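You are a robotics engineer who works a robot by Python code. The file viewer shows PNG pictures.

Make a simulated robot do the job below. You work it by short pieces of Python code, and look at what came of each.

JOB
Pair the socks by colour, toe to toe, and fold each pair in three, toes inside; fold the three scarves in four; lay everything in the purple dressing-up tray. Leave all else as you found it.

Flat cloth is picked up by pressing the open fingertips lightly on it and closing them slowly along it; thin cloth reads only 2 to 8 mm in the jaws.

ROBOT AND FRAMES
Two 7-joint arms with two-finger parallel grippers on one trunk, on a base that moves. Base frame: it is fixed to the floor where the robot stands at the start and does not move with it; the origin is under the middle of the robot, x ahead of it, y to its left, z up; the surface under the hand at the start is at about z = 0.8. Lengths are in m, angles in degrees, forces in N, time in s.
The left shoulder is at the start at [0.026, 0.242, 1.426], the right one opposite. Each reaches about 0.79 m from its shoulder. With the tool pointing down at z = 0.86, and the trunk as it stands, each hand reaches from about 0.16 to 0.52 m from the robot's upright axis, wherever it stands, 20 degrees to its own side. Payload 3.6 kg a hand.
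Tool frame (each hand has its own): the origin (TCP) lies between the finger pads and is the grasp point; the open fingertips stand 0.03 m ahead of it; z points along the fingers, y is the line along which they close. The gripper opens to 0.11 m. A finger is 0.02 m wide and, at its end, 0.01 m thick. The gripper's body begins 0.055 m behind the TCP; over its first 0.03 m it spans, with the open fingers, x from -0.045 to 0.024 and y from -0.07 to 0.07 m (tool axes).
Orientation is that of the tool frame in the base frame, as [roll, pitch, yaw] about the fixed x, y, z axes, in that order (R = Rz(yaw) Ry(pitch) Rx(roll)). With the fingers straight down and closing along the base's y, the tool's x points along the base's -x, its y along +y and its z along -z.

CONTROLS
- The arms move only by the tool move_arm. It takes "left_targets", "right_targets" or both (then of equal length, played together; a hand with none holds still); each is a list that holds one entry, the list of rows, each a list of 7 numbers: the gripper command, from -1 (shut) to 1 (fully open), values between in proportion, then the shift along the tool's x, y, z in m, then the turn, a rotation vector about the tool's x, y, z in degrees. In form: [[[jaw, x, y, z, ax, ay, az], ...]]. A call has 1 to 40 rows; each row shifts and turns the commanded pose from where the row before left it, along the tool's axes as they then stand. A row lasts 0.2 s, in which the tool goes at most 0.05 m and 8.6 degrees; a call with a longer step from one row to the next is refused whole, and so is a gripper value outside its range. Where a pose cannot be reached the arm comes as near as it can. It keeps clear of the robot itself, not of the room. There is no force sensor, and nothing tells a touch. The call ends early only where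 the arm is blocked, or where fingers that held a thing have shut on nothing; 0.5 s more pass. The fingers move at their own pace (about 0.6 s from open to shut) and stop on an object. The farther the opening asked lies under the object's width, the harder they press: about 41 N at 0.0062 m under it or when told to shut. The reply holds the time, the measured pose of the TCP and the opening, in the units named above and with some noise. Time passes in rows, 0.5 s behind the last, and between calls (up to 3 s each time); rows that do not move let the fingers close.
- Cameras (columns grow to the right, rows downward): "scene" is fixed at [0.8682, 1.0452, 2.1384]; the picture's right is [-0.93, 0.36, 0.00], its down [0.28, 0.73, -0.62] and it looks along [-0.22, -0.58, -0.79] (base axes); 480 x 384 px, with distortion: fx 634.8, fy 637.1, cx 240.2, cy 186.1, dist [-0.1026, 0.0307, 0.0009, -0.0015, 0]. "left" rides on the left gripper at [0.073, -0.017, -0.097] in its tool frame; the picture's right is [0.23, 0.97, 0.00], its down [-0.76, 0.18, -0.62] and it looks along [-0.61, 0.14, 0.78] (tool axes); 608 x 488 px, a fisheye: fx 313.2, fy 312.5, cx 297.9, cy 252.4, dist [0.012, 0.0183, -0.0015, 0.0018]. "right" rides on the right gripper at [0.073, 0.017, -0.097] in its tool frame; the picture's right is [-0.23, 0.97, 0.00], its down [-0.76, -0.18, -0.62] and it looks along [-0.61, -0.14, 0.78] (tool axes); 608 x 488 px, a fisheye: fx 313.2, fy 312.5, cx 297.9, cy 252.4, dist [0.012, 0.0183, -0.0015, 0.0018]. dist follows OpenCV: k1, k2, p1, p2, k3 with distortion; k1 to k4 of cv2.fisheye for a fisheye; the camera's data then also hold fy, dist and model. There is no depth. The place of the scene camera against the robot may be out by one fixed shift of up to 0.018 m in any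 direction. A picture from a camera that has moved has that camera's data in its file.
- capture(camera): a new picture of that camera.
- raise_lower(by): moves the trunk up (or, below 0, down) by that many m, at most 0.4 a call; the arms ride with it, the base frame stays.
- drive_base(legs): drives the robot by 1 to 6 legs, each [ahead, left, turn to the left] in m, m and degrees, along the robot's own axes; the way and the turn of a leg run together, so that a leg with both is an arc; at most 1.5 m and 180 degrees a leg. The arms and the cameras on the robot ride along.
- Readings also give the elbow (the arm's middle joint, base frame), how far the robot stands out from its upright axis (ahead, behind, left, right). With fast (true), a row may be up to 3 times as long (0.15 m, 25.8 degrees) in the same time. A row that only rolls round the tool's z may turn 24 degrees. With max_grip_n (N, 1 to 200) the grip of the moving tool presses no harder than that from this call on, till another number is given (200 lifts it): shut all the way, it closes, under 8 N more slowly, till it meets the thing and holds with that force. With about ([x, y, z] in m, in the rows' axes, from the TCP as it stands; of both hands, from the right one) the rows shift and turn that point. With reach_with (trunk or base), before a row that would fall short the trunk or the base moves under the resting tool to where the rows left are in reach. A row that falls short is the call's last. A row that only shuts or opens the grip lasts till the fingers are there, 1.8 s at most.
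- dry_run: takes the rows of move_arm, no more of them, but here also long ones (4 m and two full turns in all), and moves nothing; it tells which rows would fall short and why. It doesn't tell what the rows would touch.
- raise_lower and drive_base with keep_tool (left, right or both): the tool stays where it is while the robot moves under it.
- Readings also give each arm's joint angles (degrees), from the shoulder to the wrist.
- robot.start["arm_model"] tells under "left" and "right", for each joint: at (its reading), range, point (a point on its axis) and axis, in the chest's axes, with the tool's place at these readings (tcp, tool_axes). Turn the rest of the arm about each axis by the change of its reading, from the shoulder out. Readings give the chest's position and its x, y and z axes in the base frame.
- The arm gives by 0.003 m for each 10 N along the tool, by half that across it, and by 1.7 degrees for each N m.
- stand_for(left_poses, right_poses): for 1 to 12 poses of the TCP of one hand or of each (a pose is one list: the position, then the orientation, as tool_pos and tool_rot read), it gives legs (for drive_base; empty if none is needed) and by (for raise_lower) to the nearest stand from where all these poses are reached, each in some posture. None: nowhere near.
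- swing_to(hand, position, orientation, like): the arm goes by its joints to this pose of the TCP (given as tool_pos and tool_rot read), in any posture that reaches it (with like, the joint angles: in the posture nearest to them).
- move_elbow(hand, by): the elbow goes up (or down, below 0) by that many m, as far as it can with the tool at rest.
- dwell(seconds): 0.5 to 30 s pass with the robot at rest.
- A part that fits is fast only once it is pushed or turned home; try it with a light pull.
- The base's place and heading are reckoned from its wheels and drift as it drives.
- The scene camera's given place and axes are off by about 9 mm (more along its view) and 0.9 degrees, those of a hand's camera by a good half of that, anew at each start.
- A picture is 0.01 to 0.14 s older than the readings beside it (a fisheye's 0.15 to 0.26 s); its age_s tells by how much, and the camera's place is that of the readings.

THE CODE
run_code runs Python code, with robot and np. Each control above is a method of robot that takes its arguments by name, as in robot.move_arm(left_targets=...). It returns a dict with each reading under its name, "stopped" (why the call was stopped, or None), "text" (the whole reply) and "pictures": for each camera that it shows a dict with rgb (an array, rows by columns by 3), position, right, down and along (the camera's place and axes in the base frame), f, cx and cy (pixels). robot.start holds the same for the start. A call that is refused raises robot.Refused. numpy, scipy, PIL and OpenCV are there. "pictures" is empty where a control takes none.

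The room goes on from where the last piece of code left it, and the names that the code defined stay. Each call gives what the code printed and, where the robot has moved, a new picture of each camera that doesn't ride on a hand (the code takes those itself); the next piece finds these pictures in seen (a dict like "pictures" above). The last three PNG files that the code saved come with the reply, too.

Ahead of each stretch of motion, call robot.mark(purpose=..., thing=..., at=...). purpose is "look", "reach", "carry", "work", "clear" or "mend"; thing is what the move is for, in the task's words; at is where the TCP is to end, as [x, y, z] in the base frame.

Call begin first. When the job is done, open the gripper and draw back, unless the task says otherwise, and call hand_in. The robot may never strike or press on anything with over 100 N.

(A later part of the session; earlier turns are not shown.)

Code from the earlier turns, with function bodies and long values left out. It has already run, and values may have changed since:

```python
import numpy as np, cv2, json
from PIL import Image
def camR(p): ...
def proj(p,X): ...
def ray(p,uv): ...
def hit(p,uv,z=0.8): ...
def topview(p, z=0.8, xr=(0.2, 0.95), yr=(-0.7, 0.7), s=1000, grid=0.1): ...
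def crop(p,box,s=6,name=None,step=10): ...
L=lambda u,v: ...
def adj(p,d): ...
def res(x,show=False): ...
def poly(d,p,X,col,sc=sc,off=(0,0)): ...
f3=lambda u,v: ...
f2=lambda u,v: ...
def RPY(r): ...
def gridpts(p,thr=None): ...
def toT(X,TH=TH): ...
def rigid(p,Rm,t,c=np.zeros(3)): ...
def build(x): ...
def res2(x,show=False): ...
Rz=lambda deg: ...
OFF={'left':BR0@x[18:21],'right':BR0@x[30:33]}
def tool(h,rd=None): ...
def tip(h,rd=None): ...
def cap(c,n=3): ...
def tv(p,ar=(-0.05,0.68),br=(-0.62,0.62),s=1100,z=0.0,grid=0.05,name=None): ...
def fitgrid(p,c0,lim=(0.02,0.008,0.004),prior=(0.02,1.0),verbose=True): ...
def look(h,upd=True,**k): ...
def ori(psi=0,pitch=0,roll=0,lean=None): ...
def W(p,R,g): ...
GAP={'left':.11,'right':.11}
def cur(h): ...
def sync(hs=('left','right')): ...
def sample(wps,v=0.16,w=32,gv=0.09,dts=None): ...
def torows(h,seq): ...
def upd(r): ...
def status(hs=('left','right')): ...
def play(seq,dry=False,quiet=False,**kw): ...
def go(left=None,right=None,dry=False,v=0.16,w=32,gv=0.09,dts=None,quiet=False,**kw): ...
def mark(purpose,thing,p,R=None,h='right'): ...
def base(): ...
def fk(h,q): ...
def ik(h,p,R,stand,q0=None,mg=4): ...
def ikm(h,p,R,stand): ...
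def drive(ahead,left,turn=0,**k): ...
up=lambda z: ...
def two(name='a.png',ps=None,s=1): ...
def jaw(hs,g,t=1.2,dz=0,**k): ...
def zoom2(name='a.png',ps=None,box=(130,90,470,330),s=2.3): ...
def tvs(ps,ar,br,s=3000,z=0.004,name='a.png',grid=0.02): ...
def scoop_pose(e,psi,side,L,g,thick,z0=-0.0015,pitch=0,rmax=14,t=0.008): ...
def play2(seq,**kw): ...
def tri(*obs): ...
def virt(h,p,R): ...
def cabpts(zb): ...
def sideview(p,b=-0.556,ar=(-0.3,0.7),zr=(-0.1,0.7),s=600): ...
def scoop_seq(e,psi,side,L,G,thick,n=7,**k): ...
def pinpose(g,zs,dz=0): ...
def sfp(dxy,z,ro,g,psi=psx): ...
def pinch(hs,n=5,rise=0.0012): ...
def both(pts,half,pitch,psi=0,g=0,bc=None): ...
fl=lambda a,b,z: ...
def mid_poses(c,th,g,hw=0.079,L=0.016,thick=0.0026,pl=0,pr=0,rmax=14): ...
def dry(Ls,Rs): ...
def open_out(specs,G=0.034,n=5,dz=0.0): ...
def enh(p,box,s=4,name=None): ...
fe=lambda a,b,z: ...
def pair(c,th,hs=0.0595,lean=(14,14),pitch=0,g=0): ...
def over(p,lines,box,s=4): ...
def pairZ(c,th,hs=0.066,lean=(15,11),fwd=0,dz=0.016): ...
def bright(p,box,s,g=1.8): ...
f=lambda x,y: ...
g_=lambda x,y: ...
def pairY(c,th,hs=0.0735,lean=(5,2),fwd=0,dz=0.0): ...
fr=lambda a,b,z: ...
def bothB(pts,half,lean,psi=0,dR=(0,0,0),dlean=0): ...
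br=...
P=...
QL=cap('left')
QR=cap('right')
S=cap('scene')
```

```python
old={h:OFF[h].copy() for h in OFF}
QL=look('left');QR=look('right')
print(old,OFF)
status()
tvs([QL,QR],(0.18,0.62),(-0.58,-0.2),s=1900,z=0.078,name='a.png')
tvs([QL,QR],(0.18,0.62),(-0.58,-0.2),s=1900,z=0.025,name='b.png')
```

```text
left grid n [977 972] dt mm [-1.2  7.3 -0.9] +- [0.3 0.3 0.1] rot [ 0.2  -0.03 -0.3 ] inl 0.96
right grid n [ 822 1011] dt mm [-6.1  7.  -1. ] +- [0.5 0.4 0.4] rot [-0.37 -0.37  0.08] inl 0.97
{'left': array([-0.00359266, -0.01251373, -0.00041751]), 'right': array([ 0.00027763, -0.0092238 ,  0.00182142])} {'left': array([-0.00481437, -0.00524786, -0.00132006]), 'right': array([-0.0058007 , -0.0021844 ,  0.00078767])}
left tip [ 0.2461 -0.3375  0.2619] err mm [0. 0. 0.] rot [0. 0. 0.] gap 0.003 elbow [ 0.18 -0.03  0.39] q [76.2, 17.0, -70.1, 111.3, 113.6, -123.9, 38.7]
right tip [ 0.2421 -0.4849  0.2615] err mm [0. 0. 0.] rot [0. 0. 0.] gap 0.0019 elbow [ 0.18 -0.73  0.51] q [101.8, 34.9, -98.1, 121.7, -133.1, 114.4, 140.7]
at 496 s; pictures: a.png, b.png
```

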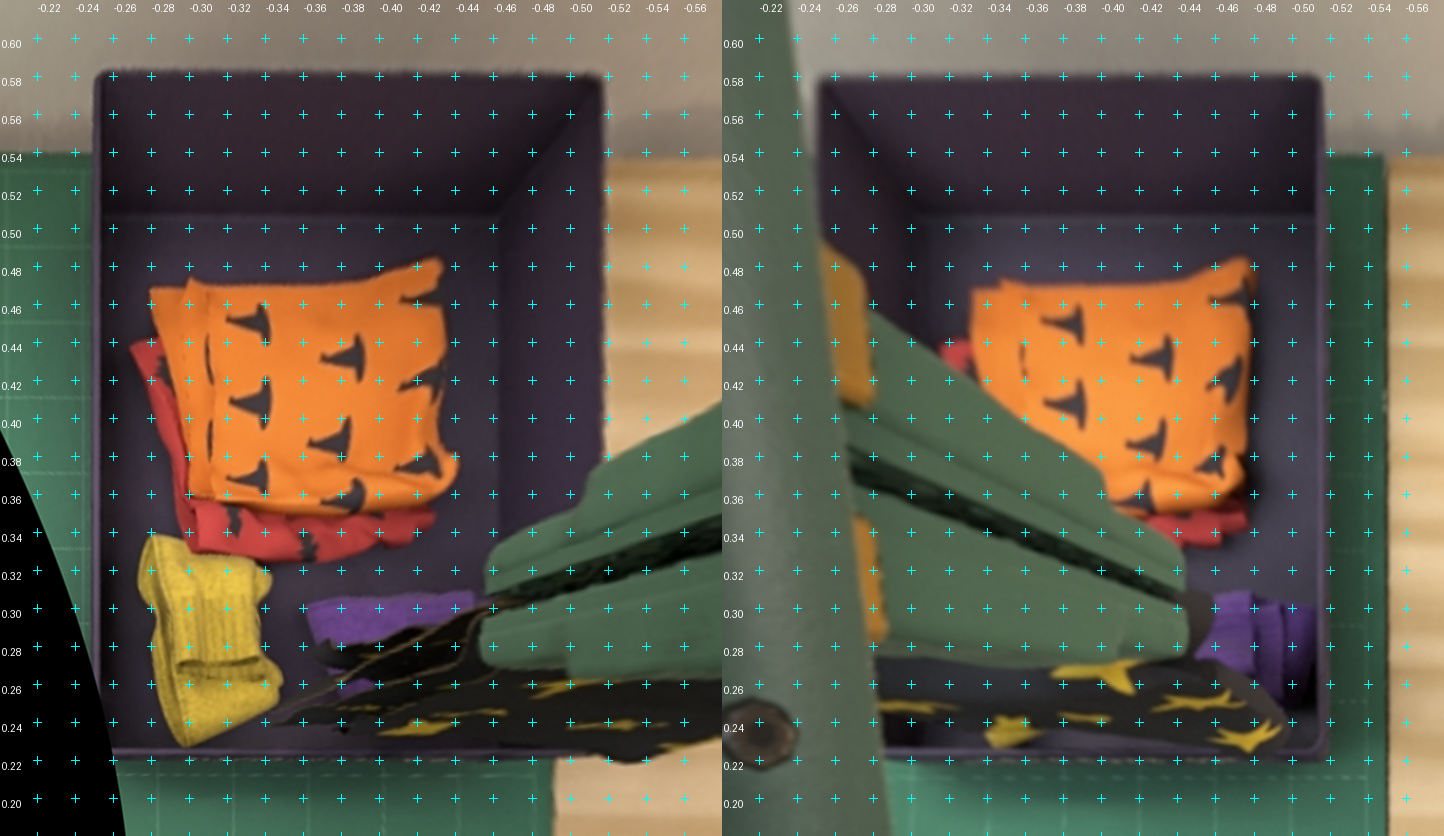

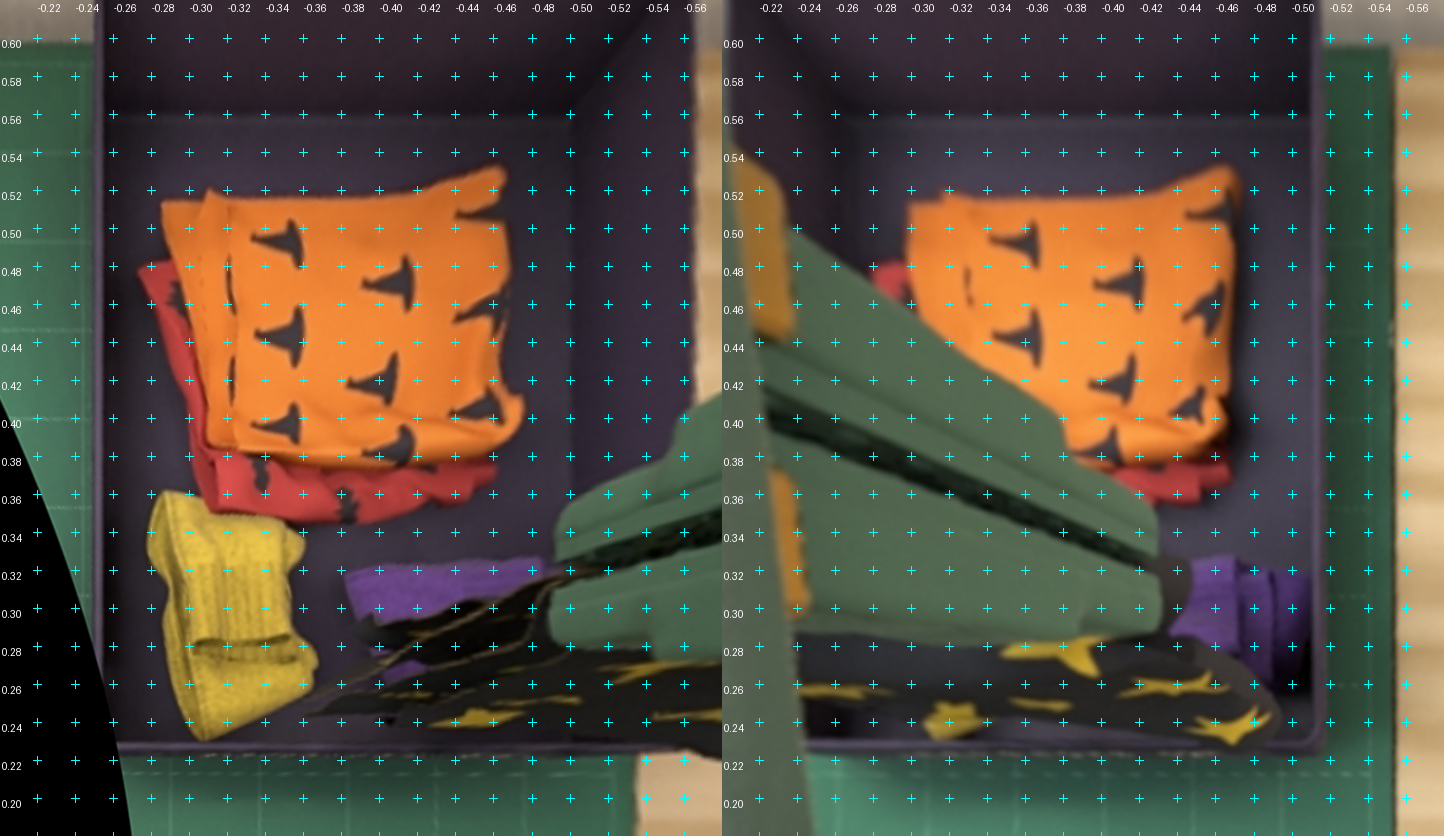

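```python
bt=-0.391; LN=(9,-9)
def PY(a,z,fwd,dz=0,b=None,ln=None,hs=0.0735): return pairY((a,bt if b is None else b,z),-90,hs,lean=ln or LN,fwd=fwd,dz=dz)
A=[PY(0.34,0.252,30,b=-0.402),PY(0.46,0.218,42),PY(0.525,0.196,45,0.006)]
B=[PY(0.517,0.173,43),PY(0.485,0.142,37),PY(0.445,0.10,28),PY(0.417,0.07,21),PY(0.39,0.053,18)]
r=go([p[0] for p in A+B],[p[1] for p in A+B],v=0.1,w=30,dry=True)
```

```text
27 rows: every row is in reach
at 496 s; pictures: scene
```

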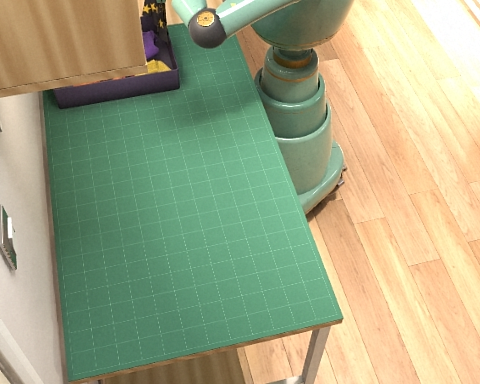

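```python
mark('carry','black scarf',A[-1][1][0],A[-1][1][1],'right')
go([p[0] for p in A],[p[1] for p in A],v=0.09,w=30)
QL=cap('left');QR=cap('right')
two('a.png',[br(QL,1.7),br(QR,1.7)],1.3)
```

```text
t 500.7 rows 19
left tip [ 0.5255 -0.3174  0.1901] err mm [0.5 0.1 0.1] rot [ 0.   0.1 -0. ] gap 0.003 elbow [ 0.17 -0.08  0.34] q [67.4, 7.6, -68.0, 65.0, 46.5, -68.0, -18.0]
right tip [ 0.5256 -0.464   0.1952] err mm [ 0.6  0.5 -0.8] rot [-0.2  0.3 -0.2] gap 0.0019 elbow [ 0.21 -0.65  0.43] q [86.7, 18.7, -101.9, 73.5, -163.0, 77.5, 147.5]
at 501 s; pictures: scene, a.png
```

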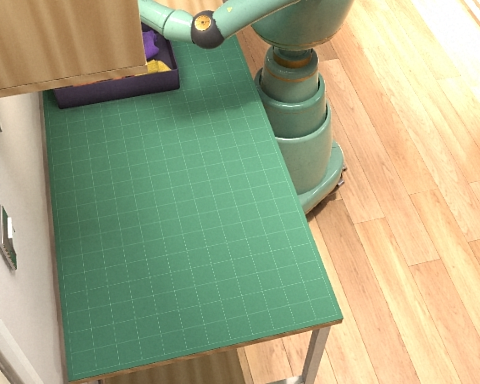

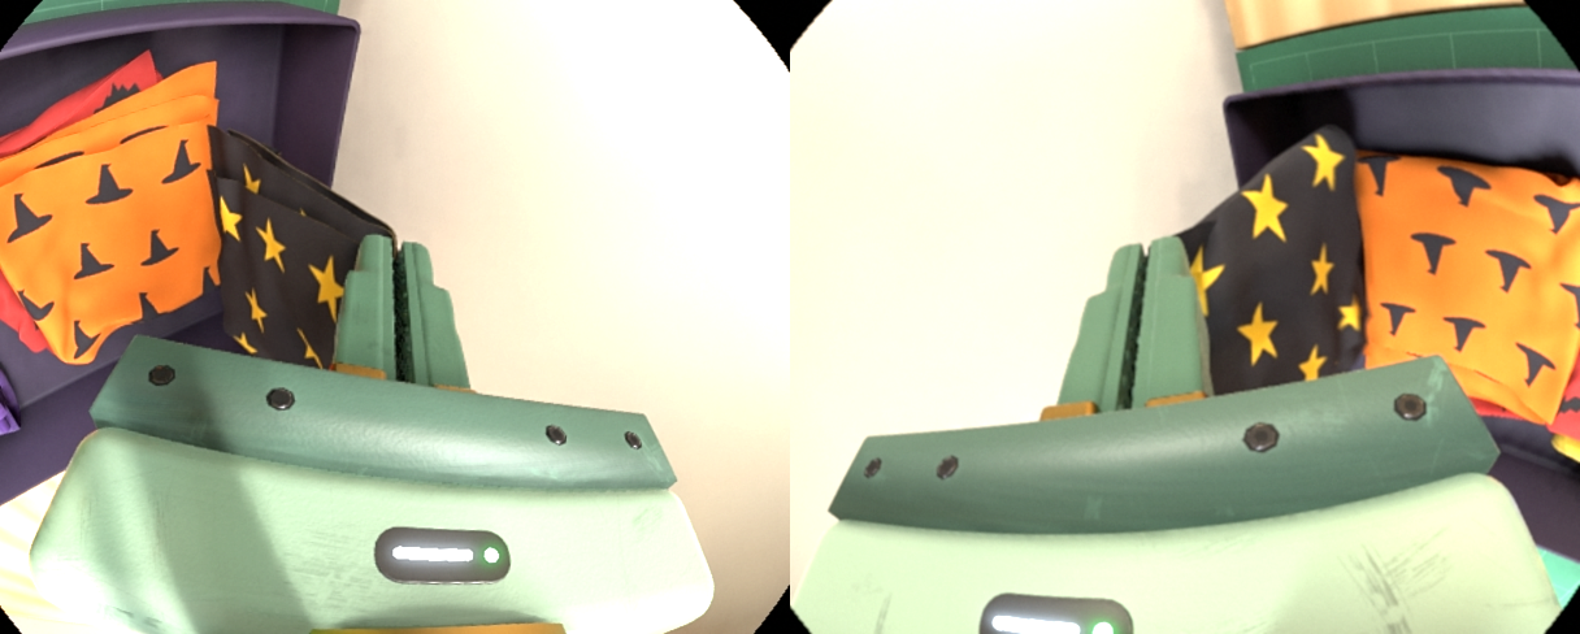

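```python
print(tri((QR,g_(1345,135)),(QL,f(226,335))))
B=[PY(0.52,0.172,43,0.003),PY(0.488,0.14,37),PY(0.447,0.098,28)]
mark('carry','black scarf',PY(0.39,0.05,18)[1][0],PY(0.39,0.05,18)[1][1],'right')
go([p[0] for p in B],[p[1] for p in B],v=0.06,w=25)
QL=cap('left');QR=cap('right')
two('a.png',[br(QL,1.7),br(QR,1.7)],1.3)
```

```text
(array([ 0.5138, -0.4876,  0.0574]), np.float64(0.0017))
t 504.1 rows 13
left tip [ 0.4471 -0.3177  0.0979] err mm [ 0.1 -0.2 -0.1] rot [0.2 0.1 0. ] gap 0.003 elbow [ 0.15 -0.07  0.31] q [60.0, 8.7, -68.0, 68.0, 58.3, -77.7, -16.3]
right tip [ 0.448  -0.4641  0.0977] err mm [ 1.   0.4 -0.3] rot [-0.2 -0.2 -0.1] gap 0.0019 elbow [ 0.2  -0.65  0.39] q [79.4, 19.5, -101.9, 75.5, -154.2, 80.4, 142.0]
at 504 s; pictures: scene, a.png
```

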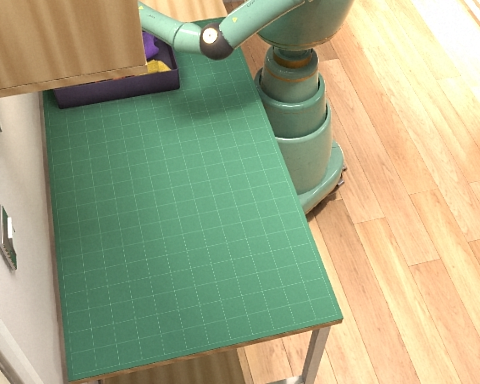

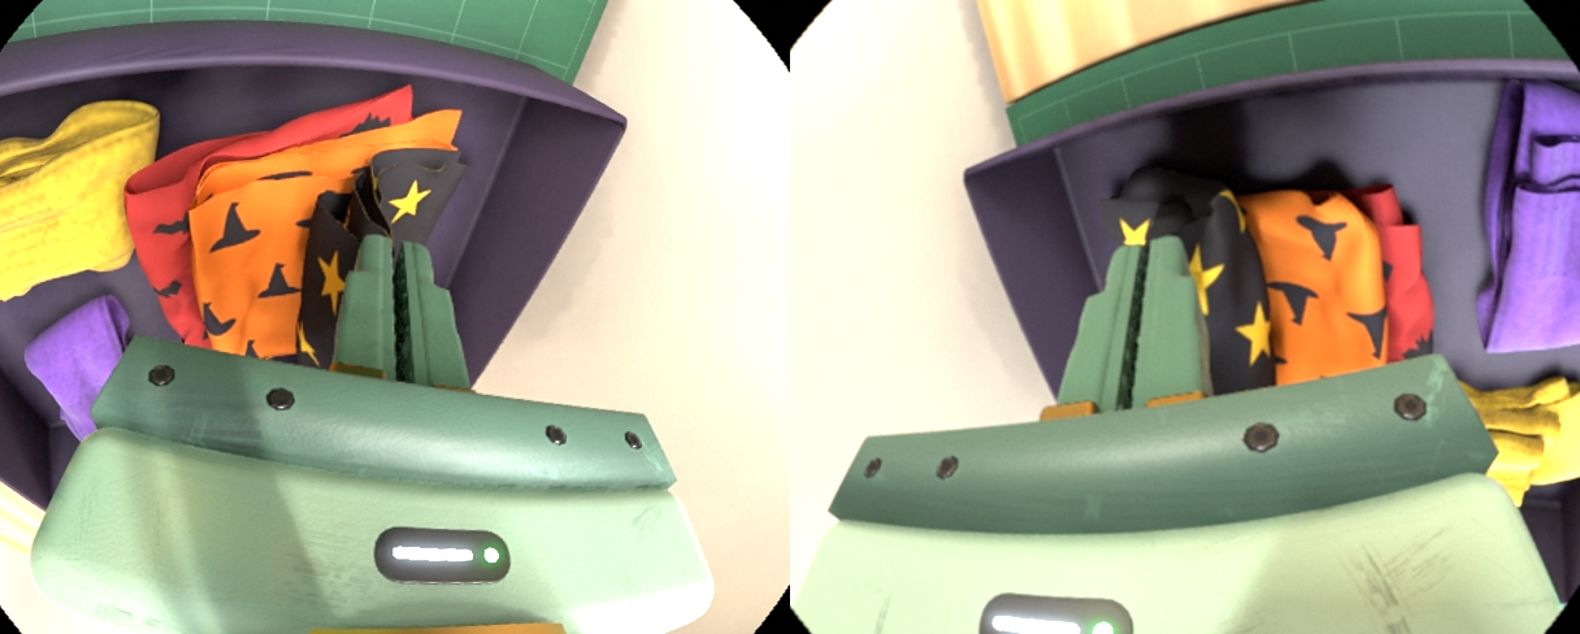

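```python
Image.fromarray(np.hstack([bright(QL,(210,80,380,290),4,2.8),bright(QR,(220,100,390,310),4,2.8)])).save('a.png')
print(hit(QL,[f(457,150),f(467,165),f(430,235)],0.028).round(3))
print(hit(QR,[g_(1102,200),g_(1120,180),g_(1150,168),g_(1225,190)],0.035).round(3))
```

```text
[[ 0.518 -0.303  0.028]
 [ 0.53  -0.313  0.028]
 [ 0.521 -0.364  0.028]]
[[ 0.52  -0.477  0.035]
 [ 0.504 -0.486  0.035]
 [ 0.483 -0.489  0.035]
 [ 0.446 -0.474  0.035]]
at 504 s; pictures: a.png
```

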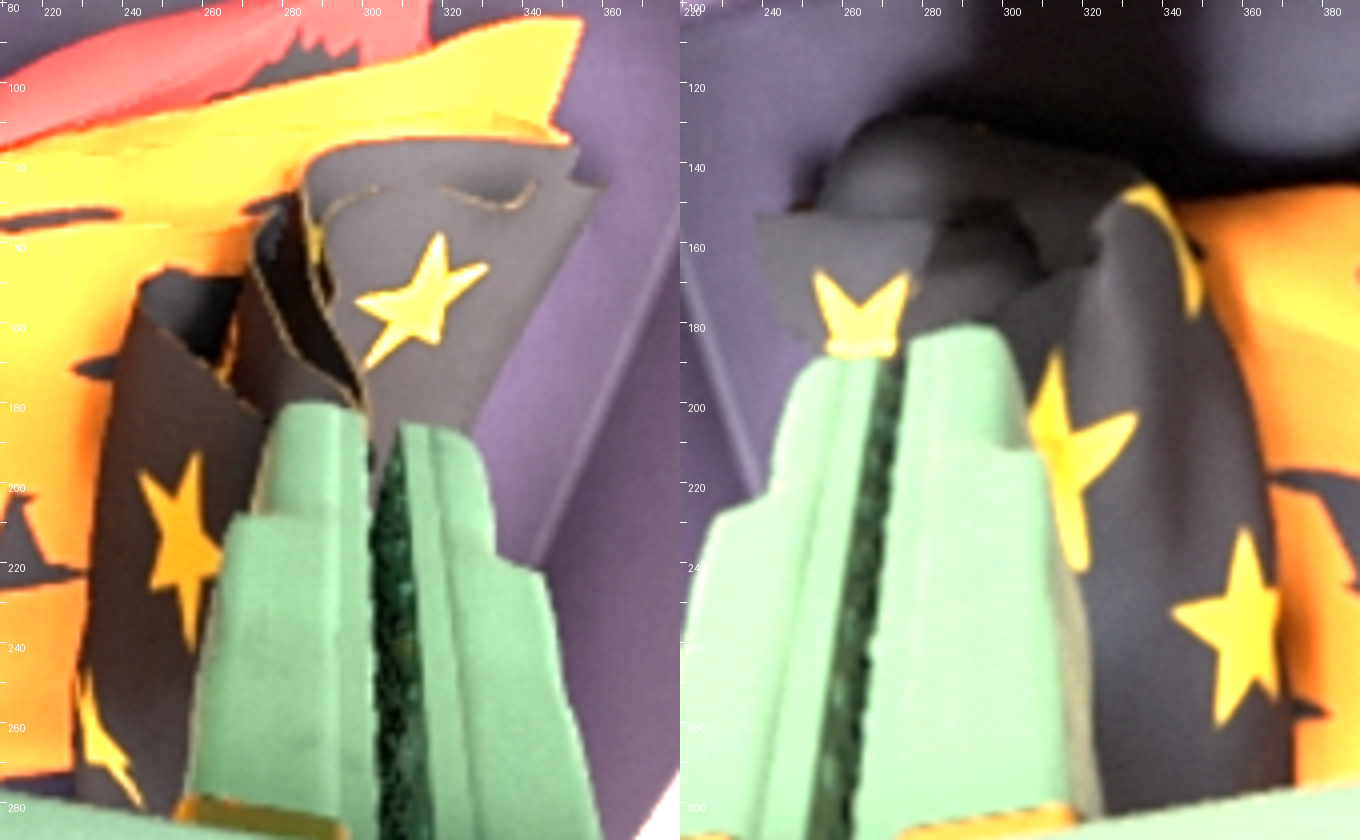

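```python
B=[PY(0.416,0.071,22),PY(0.386,0.054,18,ln=(8,-6))]
go([p[0] for p in B],[p[1] for p in B],v=0.05,w=25)
QL=cap('left');QR=cap('right')
two('a.png',[br(QL,1.9),br(QR,1.9)],1.3)
tvs([br(QL,2),br(QR,2)],(0.33,0.58),(-0.53,-0.25),s=2700,z=0.032,name='b.png')
```

```text
t 506.5 rows 10
left tip [ 0.3867 -0.3176  0.0546] err mm [ 0.7 -0.1  0.6] rot [-0.  -0.1  0.1] gap 0.0029 elbow [ 0.13 -0.06  0.29] q [55.5, 10.1, -68.8, 72.5, 64.7, -85.2, -11.8]
right tip [ 0.386  -0.4647  0.0539] err mm [ 0.  -0.2 -0.1] rot [-0.2  0.1  0.2] gap 0.0019 elbow [ 0.19 -0.67  0.37] q [76.0, 22.7, -102.7, 81.2, -148.0, 80.2, 141.3]
at 507 s; pictures: scene, a.png, b.png
```

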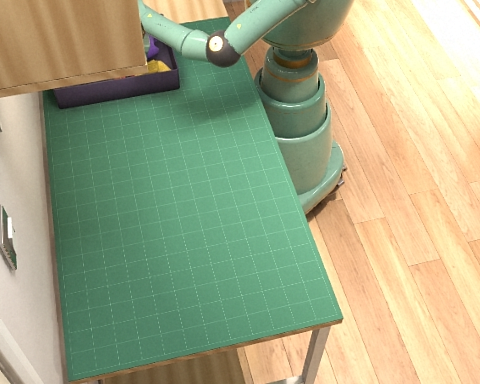

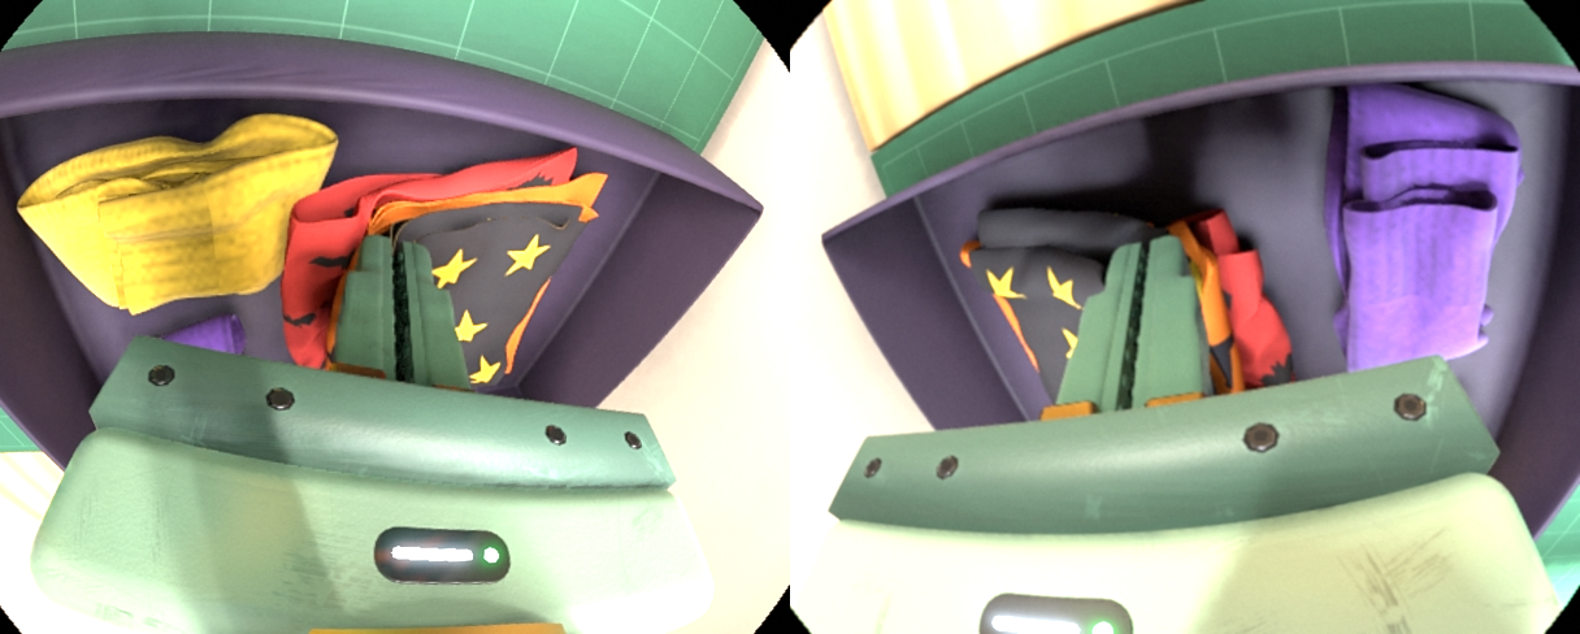

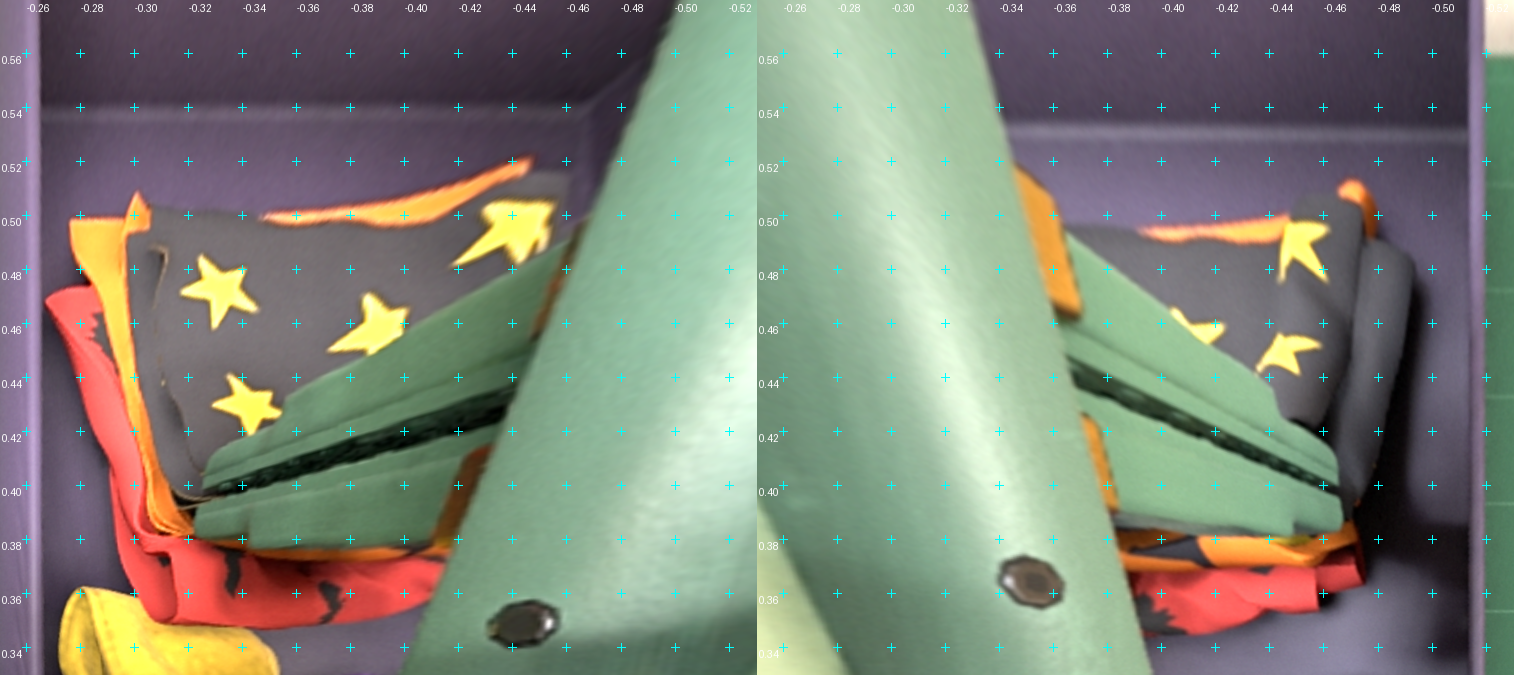

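```python
Image.fromarray(bright(QL,(270,120,480,260),7,3.0)).save('a.png')
Image.fromarray(bright(QR,(120,130,330,270),7,3.0)).save('b.png')
print(tri((QL,f(584,210)),(QR,g_(1075,420))))
```

```text
(array([ 0.5241, -0.3122,  0.0037]), np.float64(0.0042))
at 507 s; pictures: a.png, b.png
```

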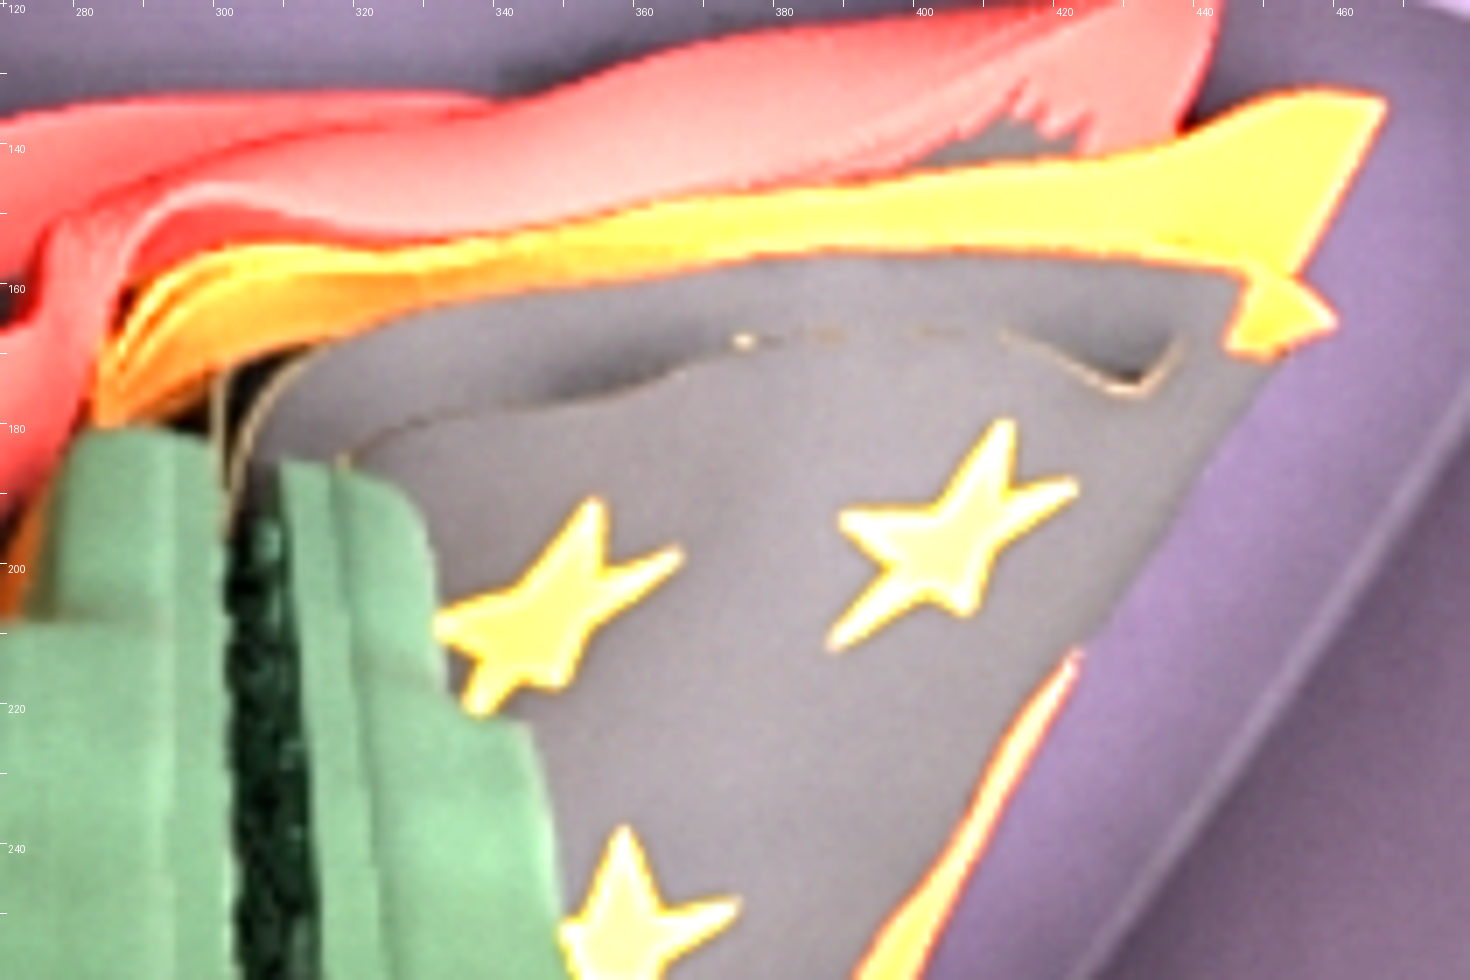

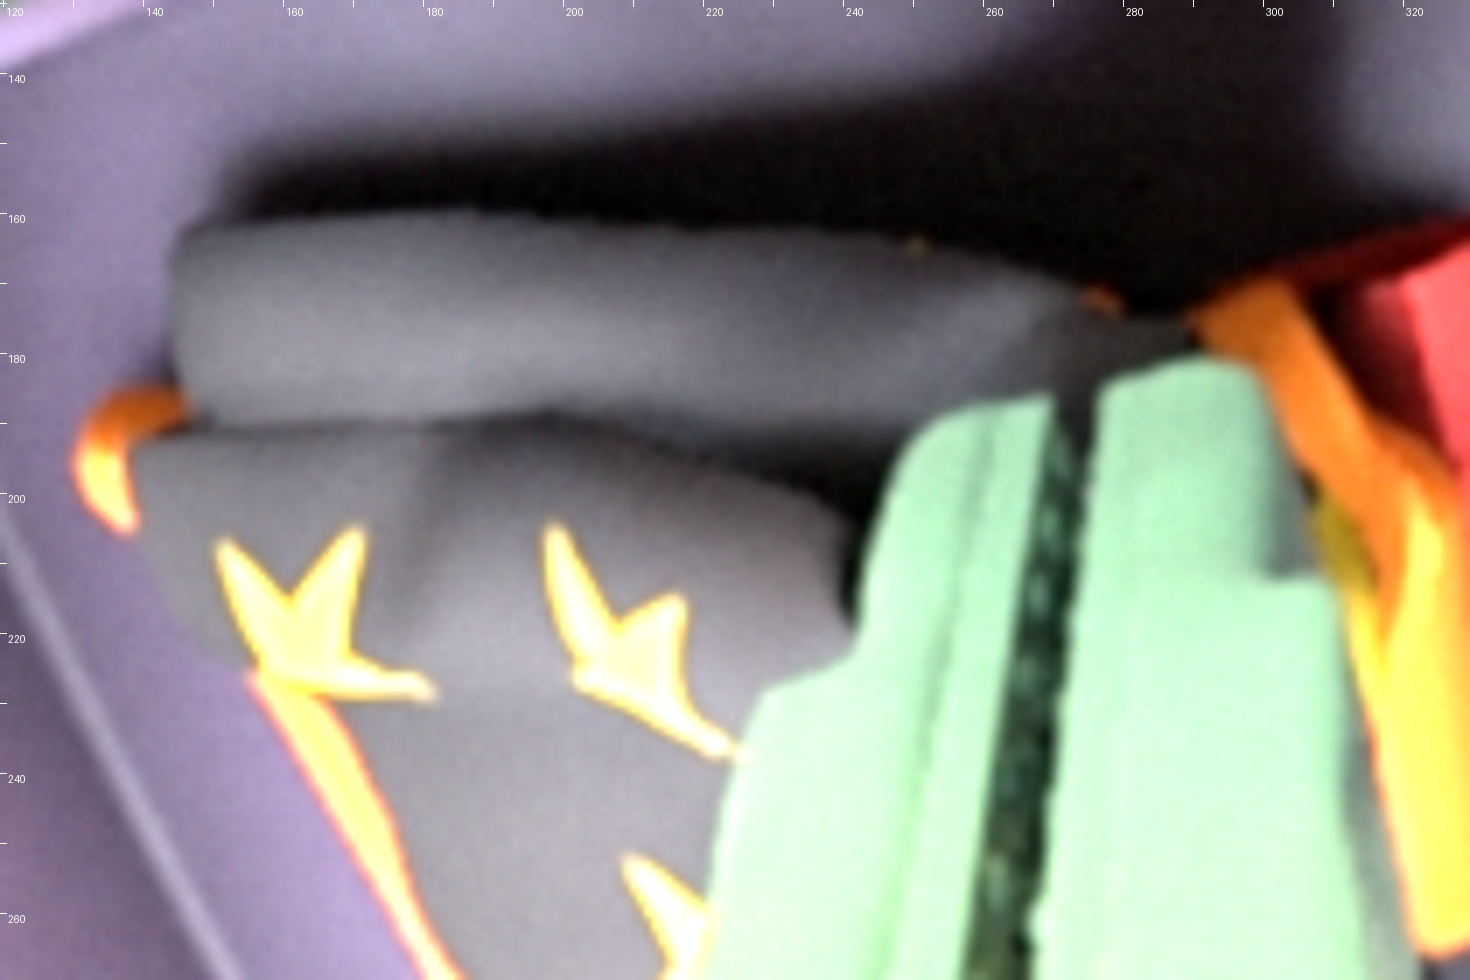

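```python
p=PY(0.383,0.048,18,ln=(8,-5)); go([p[0]],[p[1]],v=0.04)
R_=cur('right')[1]
mark('clear','black scarf',(0.36,bt-0.0735,0.125),R_,'right')
play(open_out({'left':+1,'right':-1},G=0.022,n=4,dz=0.006))
Lp,LR,_=cur('left'); Rp,RR,_=cur('right')
go([W(Lp+[-0.014,0,0.022],LR,0.022),W((0.375,Lp[1],0.125),ori(-90,8,0,lean=(20,0)),0.022)],[W(Rp+[-0.014,0,0.022],RR,0.022),W((0.375,Rp[1],0.125),ori(-270,0,0,lean=(20,0)),0.022)],v=0.07)
QL=cap('left');QR=cap('right')
two('a.png',[br(QL,1.9),br(QR,1.9)],1.3)
tvs([br(QL,2),br(QR,2)],(0.33,0.58),(-0.53,-0.25),s=2700,z=0.03,name='b.png')
```

```text
t 507.5 rows 3
left tip [ 0.3831 -0.3173  0.0482] err mm [0.1 0.2 0.2] rot [-0.  -0.1  0.2] gap 0.0029 elbow [ 0.13 -0.06  0.28] q [54.8, 10.2, -69.1, 72.5, 63.9, -84.5, -11.8]
right tip [ 0.3837 -0.464   0.0484] err mm [0.7 0.5 0.4] rot [-0.1  0.2  0.2] gap 0.0019 elbow [ 0.19 -0.67  0.37] q [75.1, 23.2, -102.4, 81.5, -148.4, 79.0, 141.8]
t 508.6 rows 4
left tip [ 0.3732 -0.317   0.0542] err mm [0.2 0.5 0.2] rot [-0.  -0.2  0.2] gap 0.0219 elbow [ 0.13 -0.06  0.28] q [54.3, 11.5, -69.2, 76.4, 64.4, -86.8, -9.2]
right tip [ 0.3738 -0.464   0.0538] err mm [ 0.8  0.5 -0.2] rot [-0.1  0.2  0.2] gap 0.0219 elbow [ 0.19 -0.68  0.37] q [75.7, 24.4, -102.7, 84.9, -149.4, 80.5, 143.2]
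t 510.6 rows 8
left tip [ 0.3759 -0.3173  0.1257] err mm [0.9 0.2 0.7] rot [ 0.1 -0.2  0.1] gap 0.0219 elbow [ 0.14 -0.04  0.31] q [59.7, 14.1, -68.0, 85.9, 71.6, -97.0, -1.4]
right tip [ 0.3749 -0.464   0.1253] err mm [-0.1  0.5  0.3] rot [-0.2 -0.2 -0.1] gap 0.0219 elbow [ 0.18 -0.71  0.41] q [81.3, 31.5, -98.7, 96.3, -146.7, 82.7, 141.4]
at 511 s; pictures: scene, a.png, b.png
```

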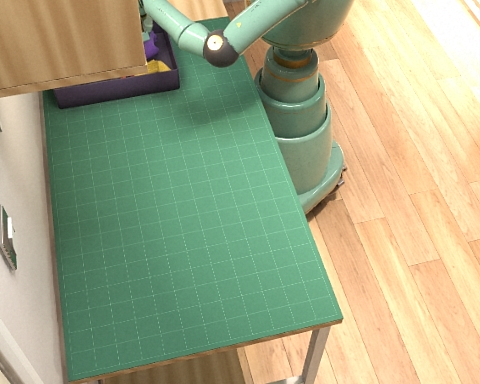

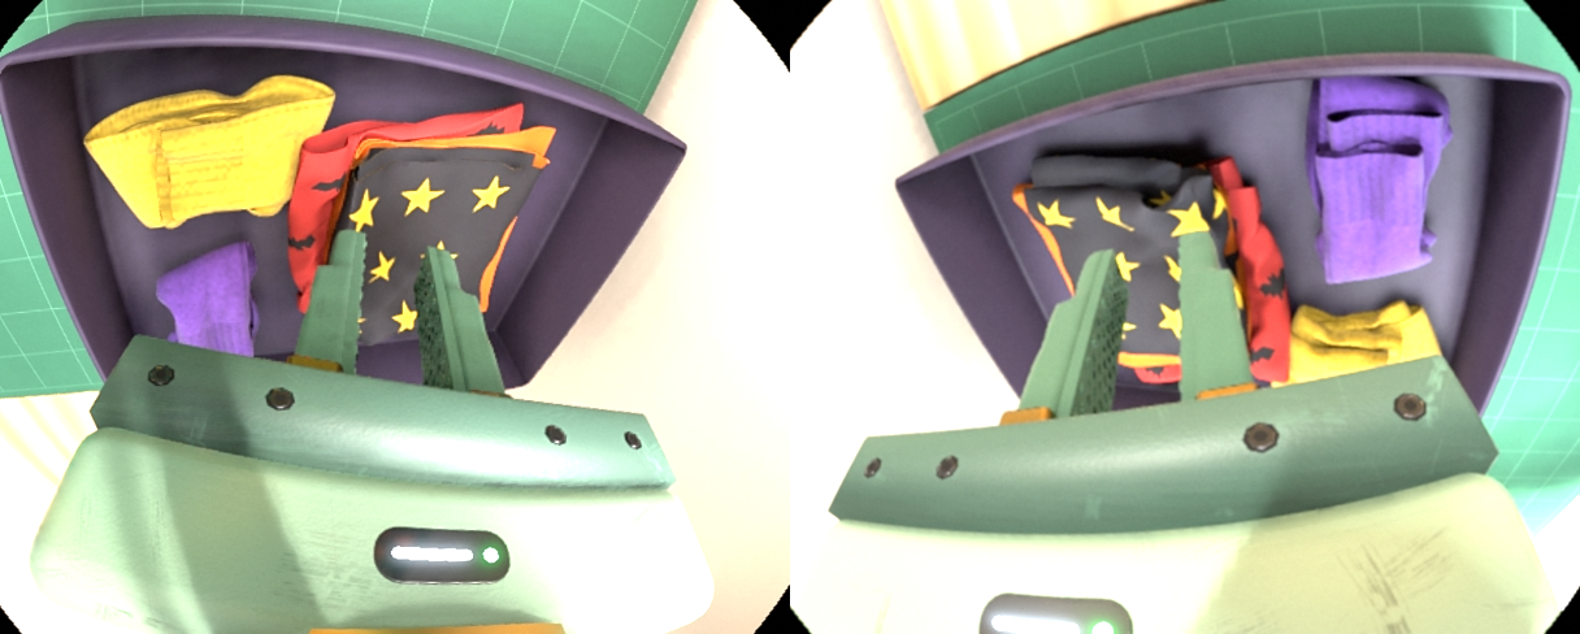

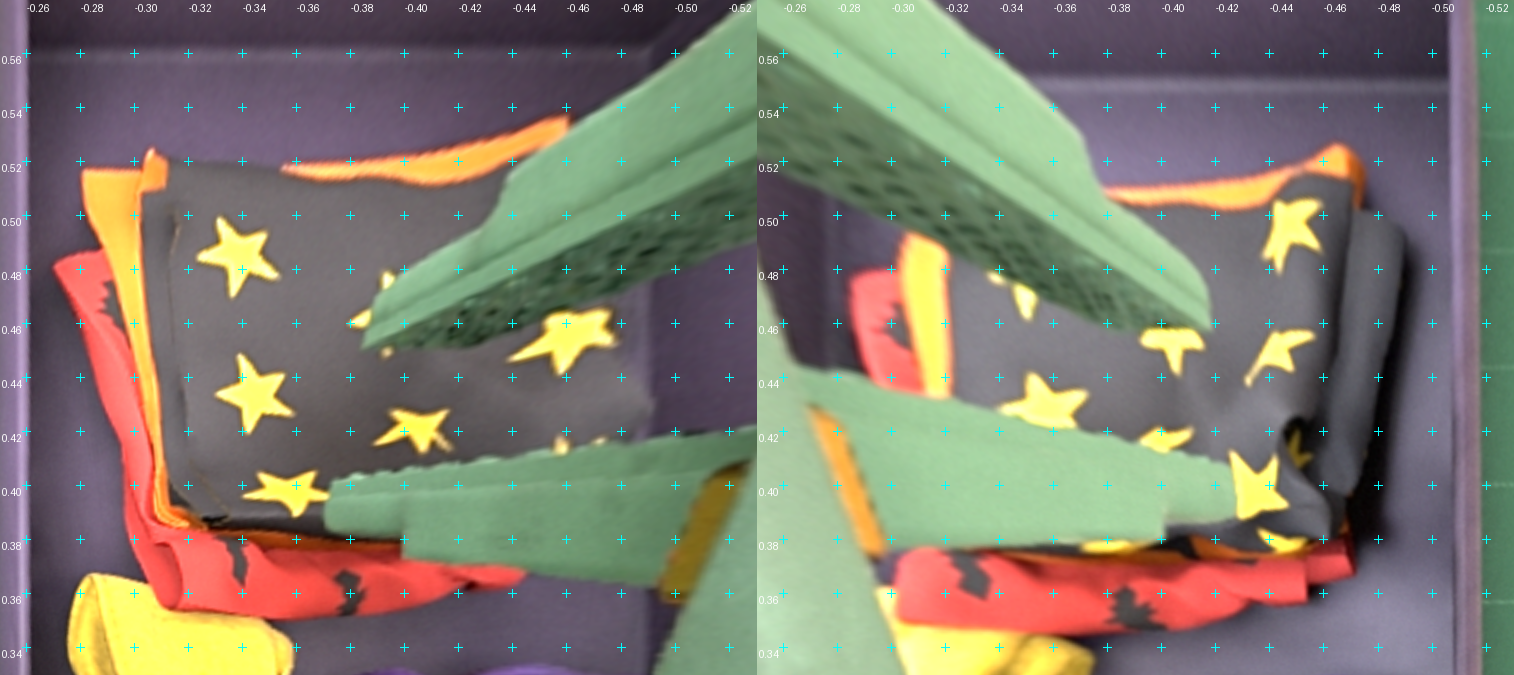

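```python
QL=cap('left',6);QR=cap('right',6)
Image.fromarray(bright(QR,(160,105,380,290),6,3.0)).save('a.png')
Image.fromarray(bright(QL,(220,70,440,290),5,3.0)).save('b.png')
# heights of the stars seen from both hands
for l,r in [((363,212),(1168,322)),((405,318),(1112,213)),((381,268),(1172,266))]:
    print(tri((QL,f(*l)),(QR,g_(*r))))
```

```text
(array([ 0.4135, -0.3615,  0.0323]), np.float64(0.0159))
(array([ 0.4451, -0.4476,  0.0396]), np.float64(0.0022))
(array([ 0.4189, -0.4031,  0.0303]), np.float64(0.0009))
at 511 s; pictures: a.png, b.png
```

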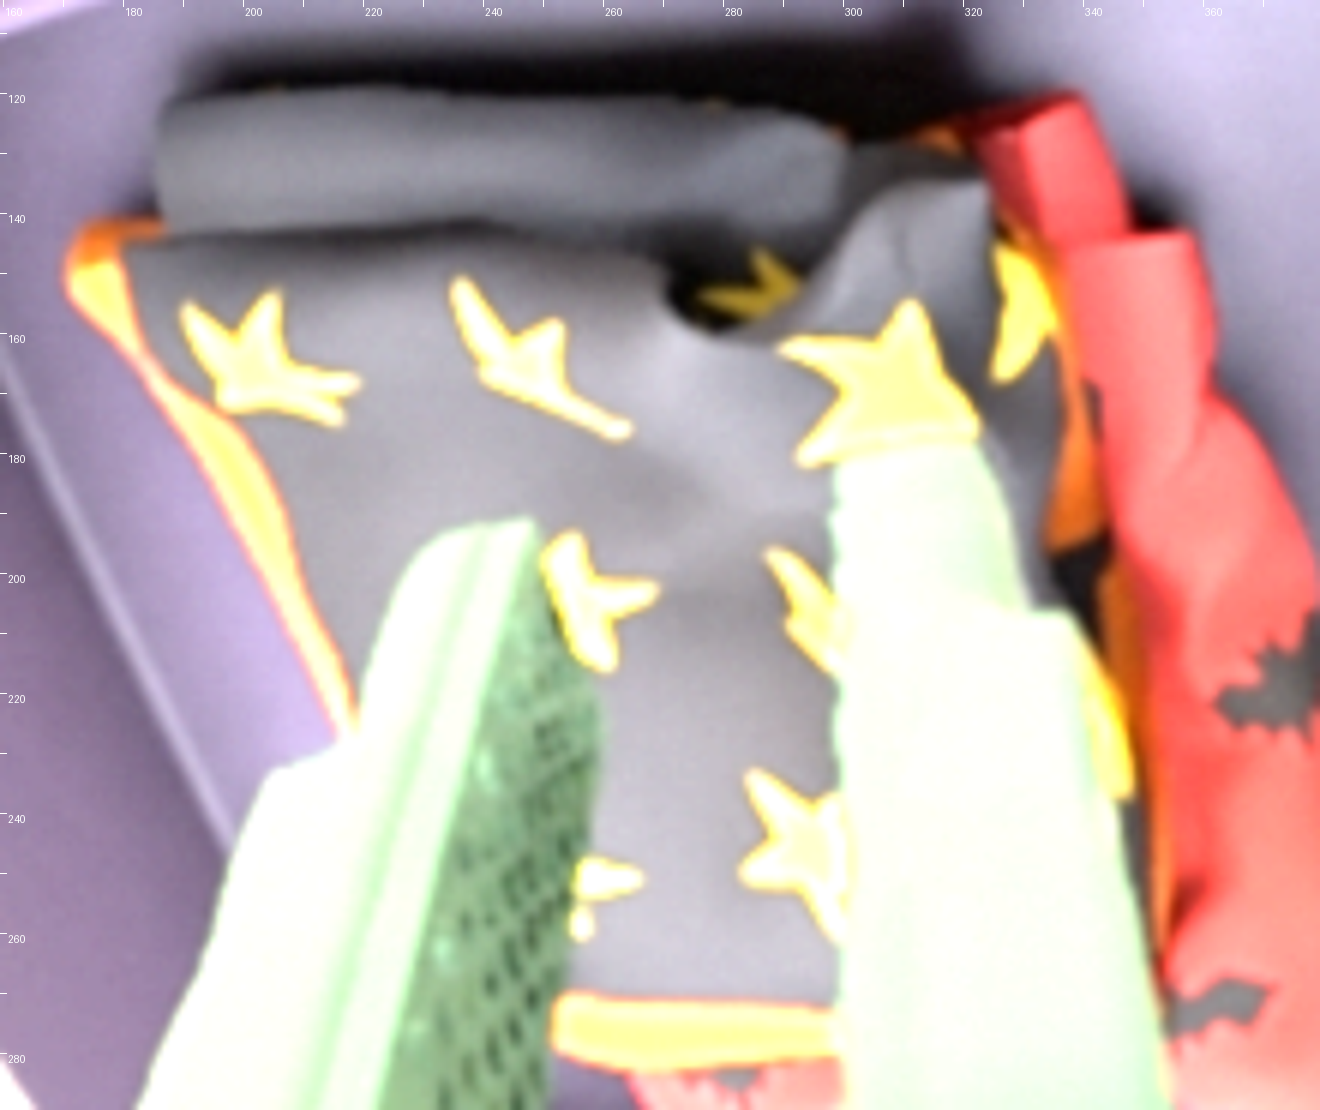

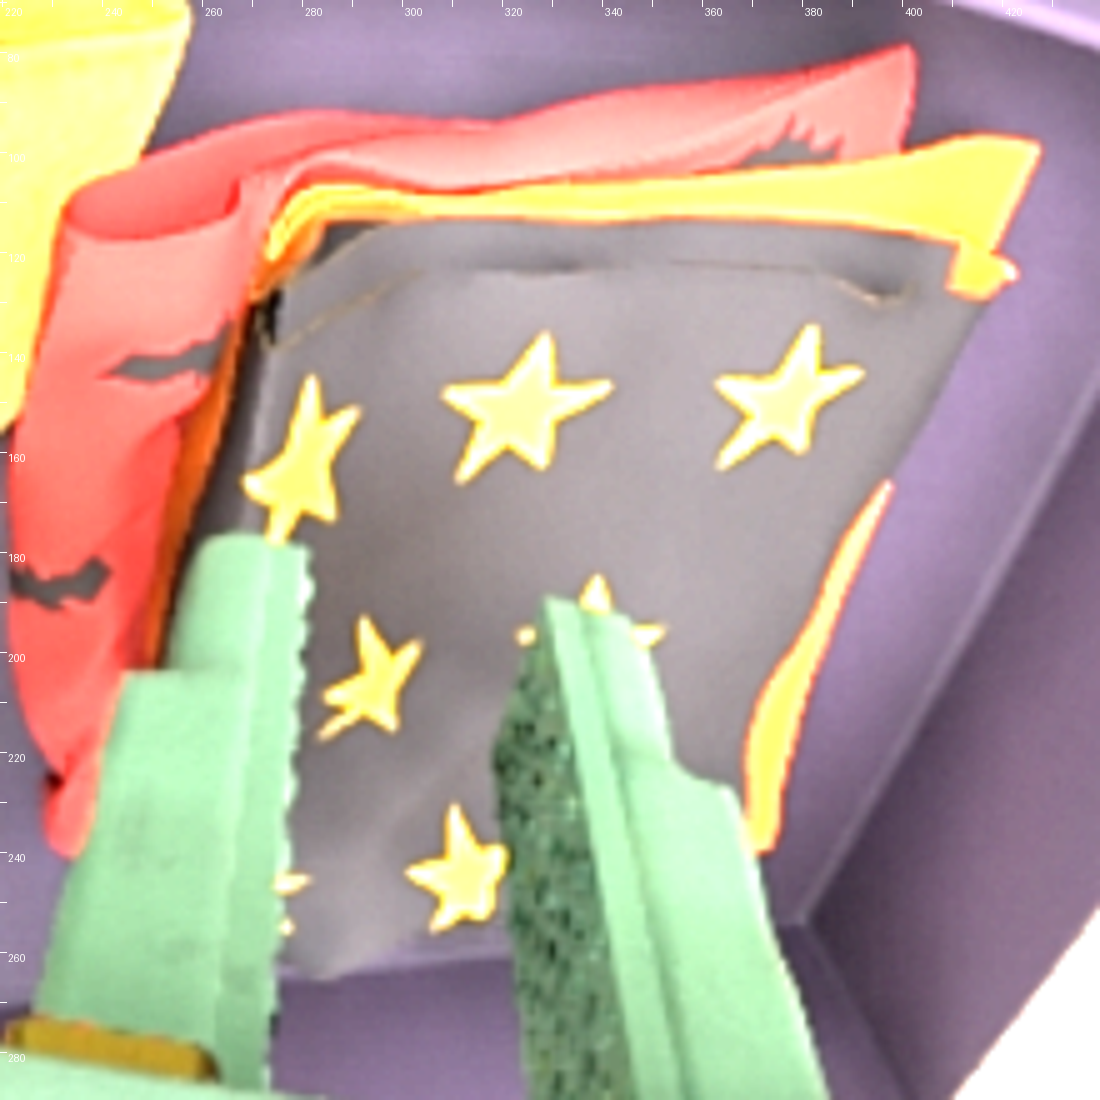

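```python
Image.fromarray(np.hstack([bright(QL,(50,45,270,285),3.6,1.7),bright(QR,(370,45,540,285),3.6,1.9)])).save('a.png')
tvs([br(QL,1.7),br(QR,1.9)],(0.21,0.40),(-0.53,-0.25),s=2800,z=0.03,name='b.png')
```

```text
Traceback (most recent call last):
  File "code215", line 2, in <module>
    Image.fromarray(np.hstack([bright(QL,(50,45,270,285),3.6,1.7),bright(QR,(370,45,540,285),3.6,1.9)])).save('a.png')
                               ~~~~~~^^^^^^^^^^^^^^^^^^^^^^^^^^^^
  File "code137", line 2, in bright
    q=dict(p); q['rgb']=np.clip(p['rgb'].astype(float)*g,0,255).astype(np.uint8); return np.array(crop(q,box,s))
                                                                                                  ~~~~^^^^^^^^^
  File "code3", line 4, in crop
    im=im.resize((im.width*s,im.height*s),Image.BICUBIC)
TypeError: 'float' object cannot be interpreted as an integer
at 511 s; pictures: none, as the robot has not moved
```

```python
Image.fromarray(np.hstack([bright(QL,(50,45,270,285),4,1.7),bright(QR,(370,45,540,285),4,1.9)])).save('a.png')
tvs([br(QL,1.7),br(QR,1.9)],(0.21,0.40),(-0.53,-0.25),s=2800,z=0.03,name='b.png')
```

```text
at 511 s; pictures: a.png, b.png
```

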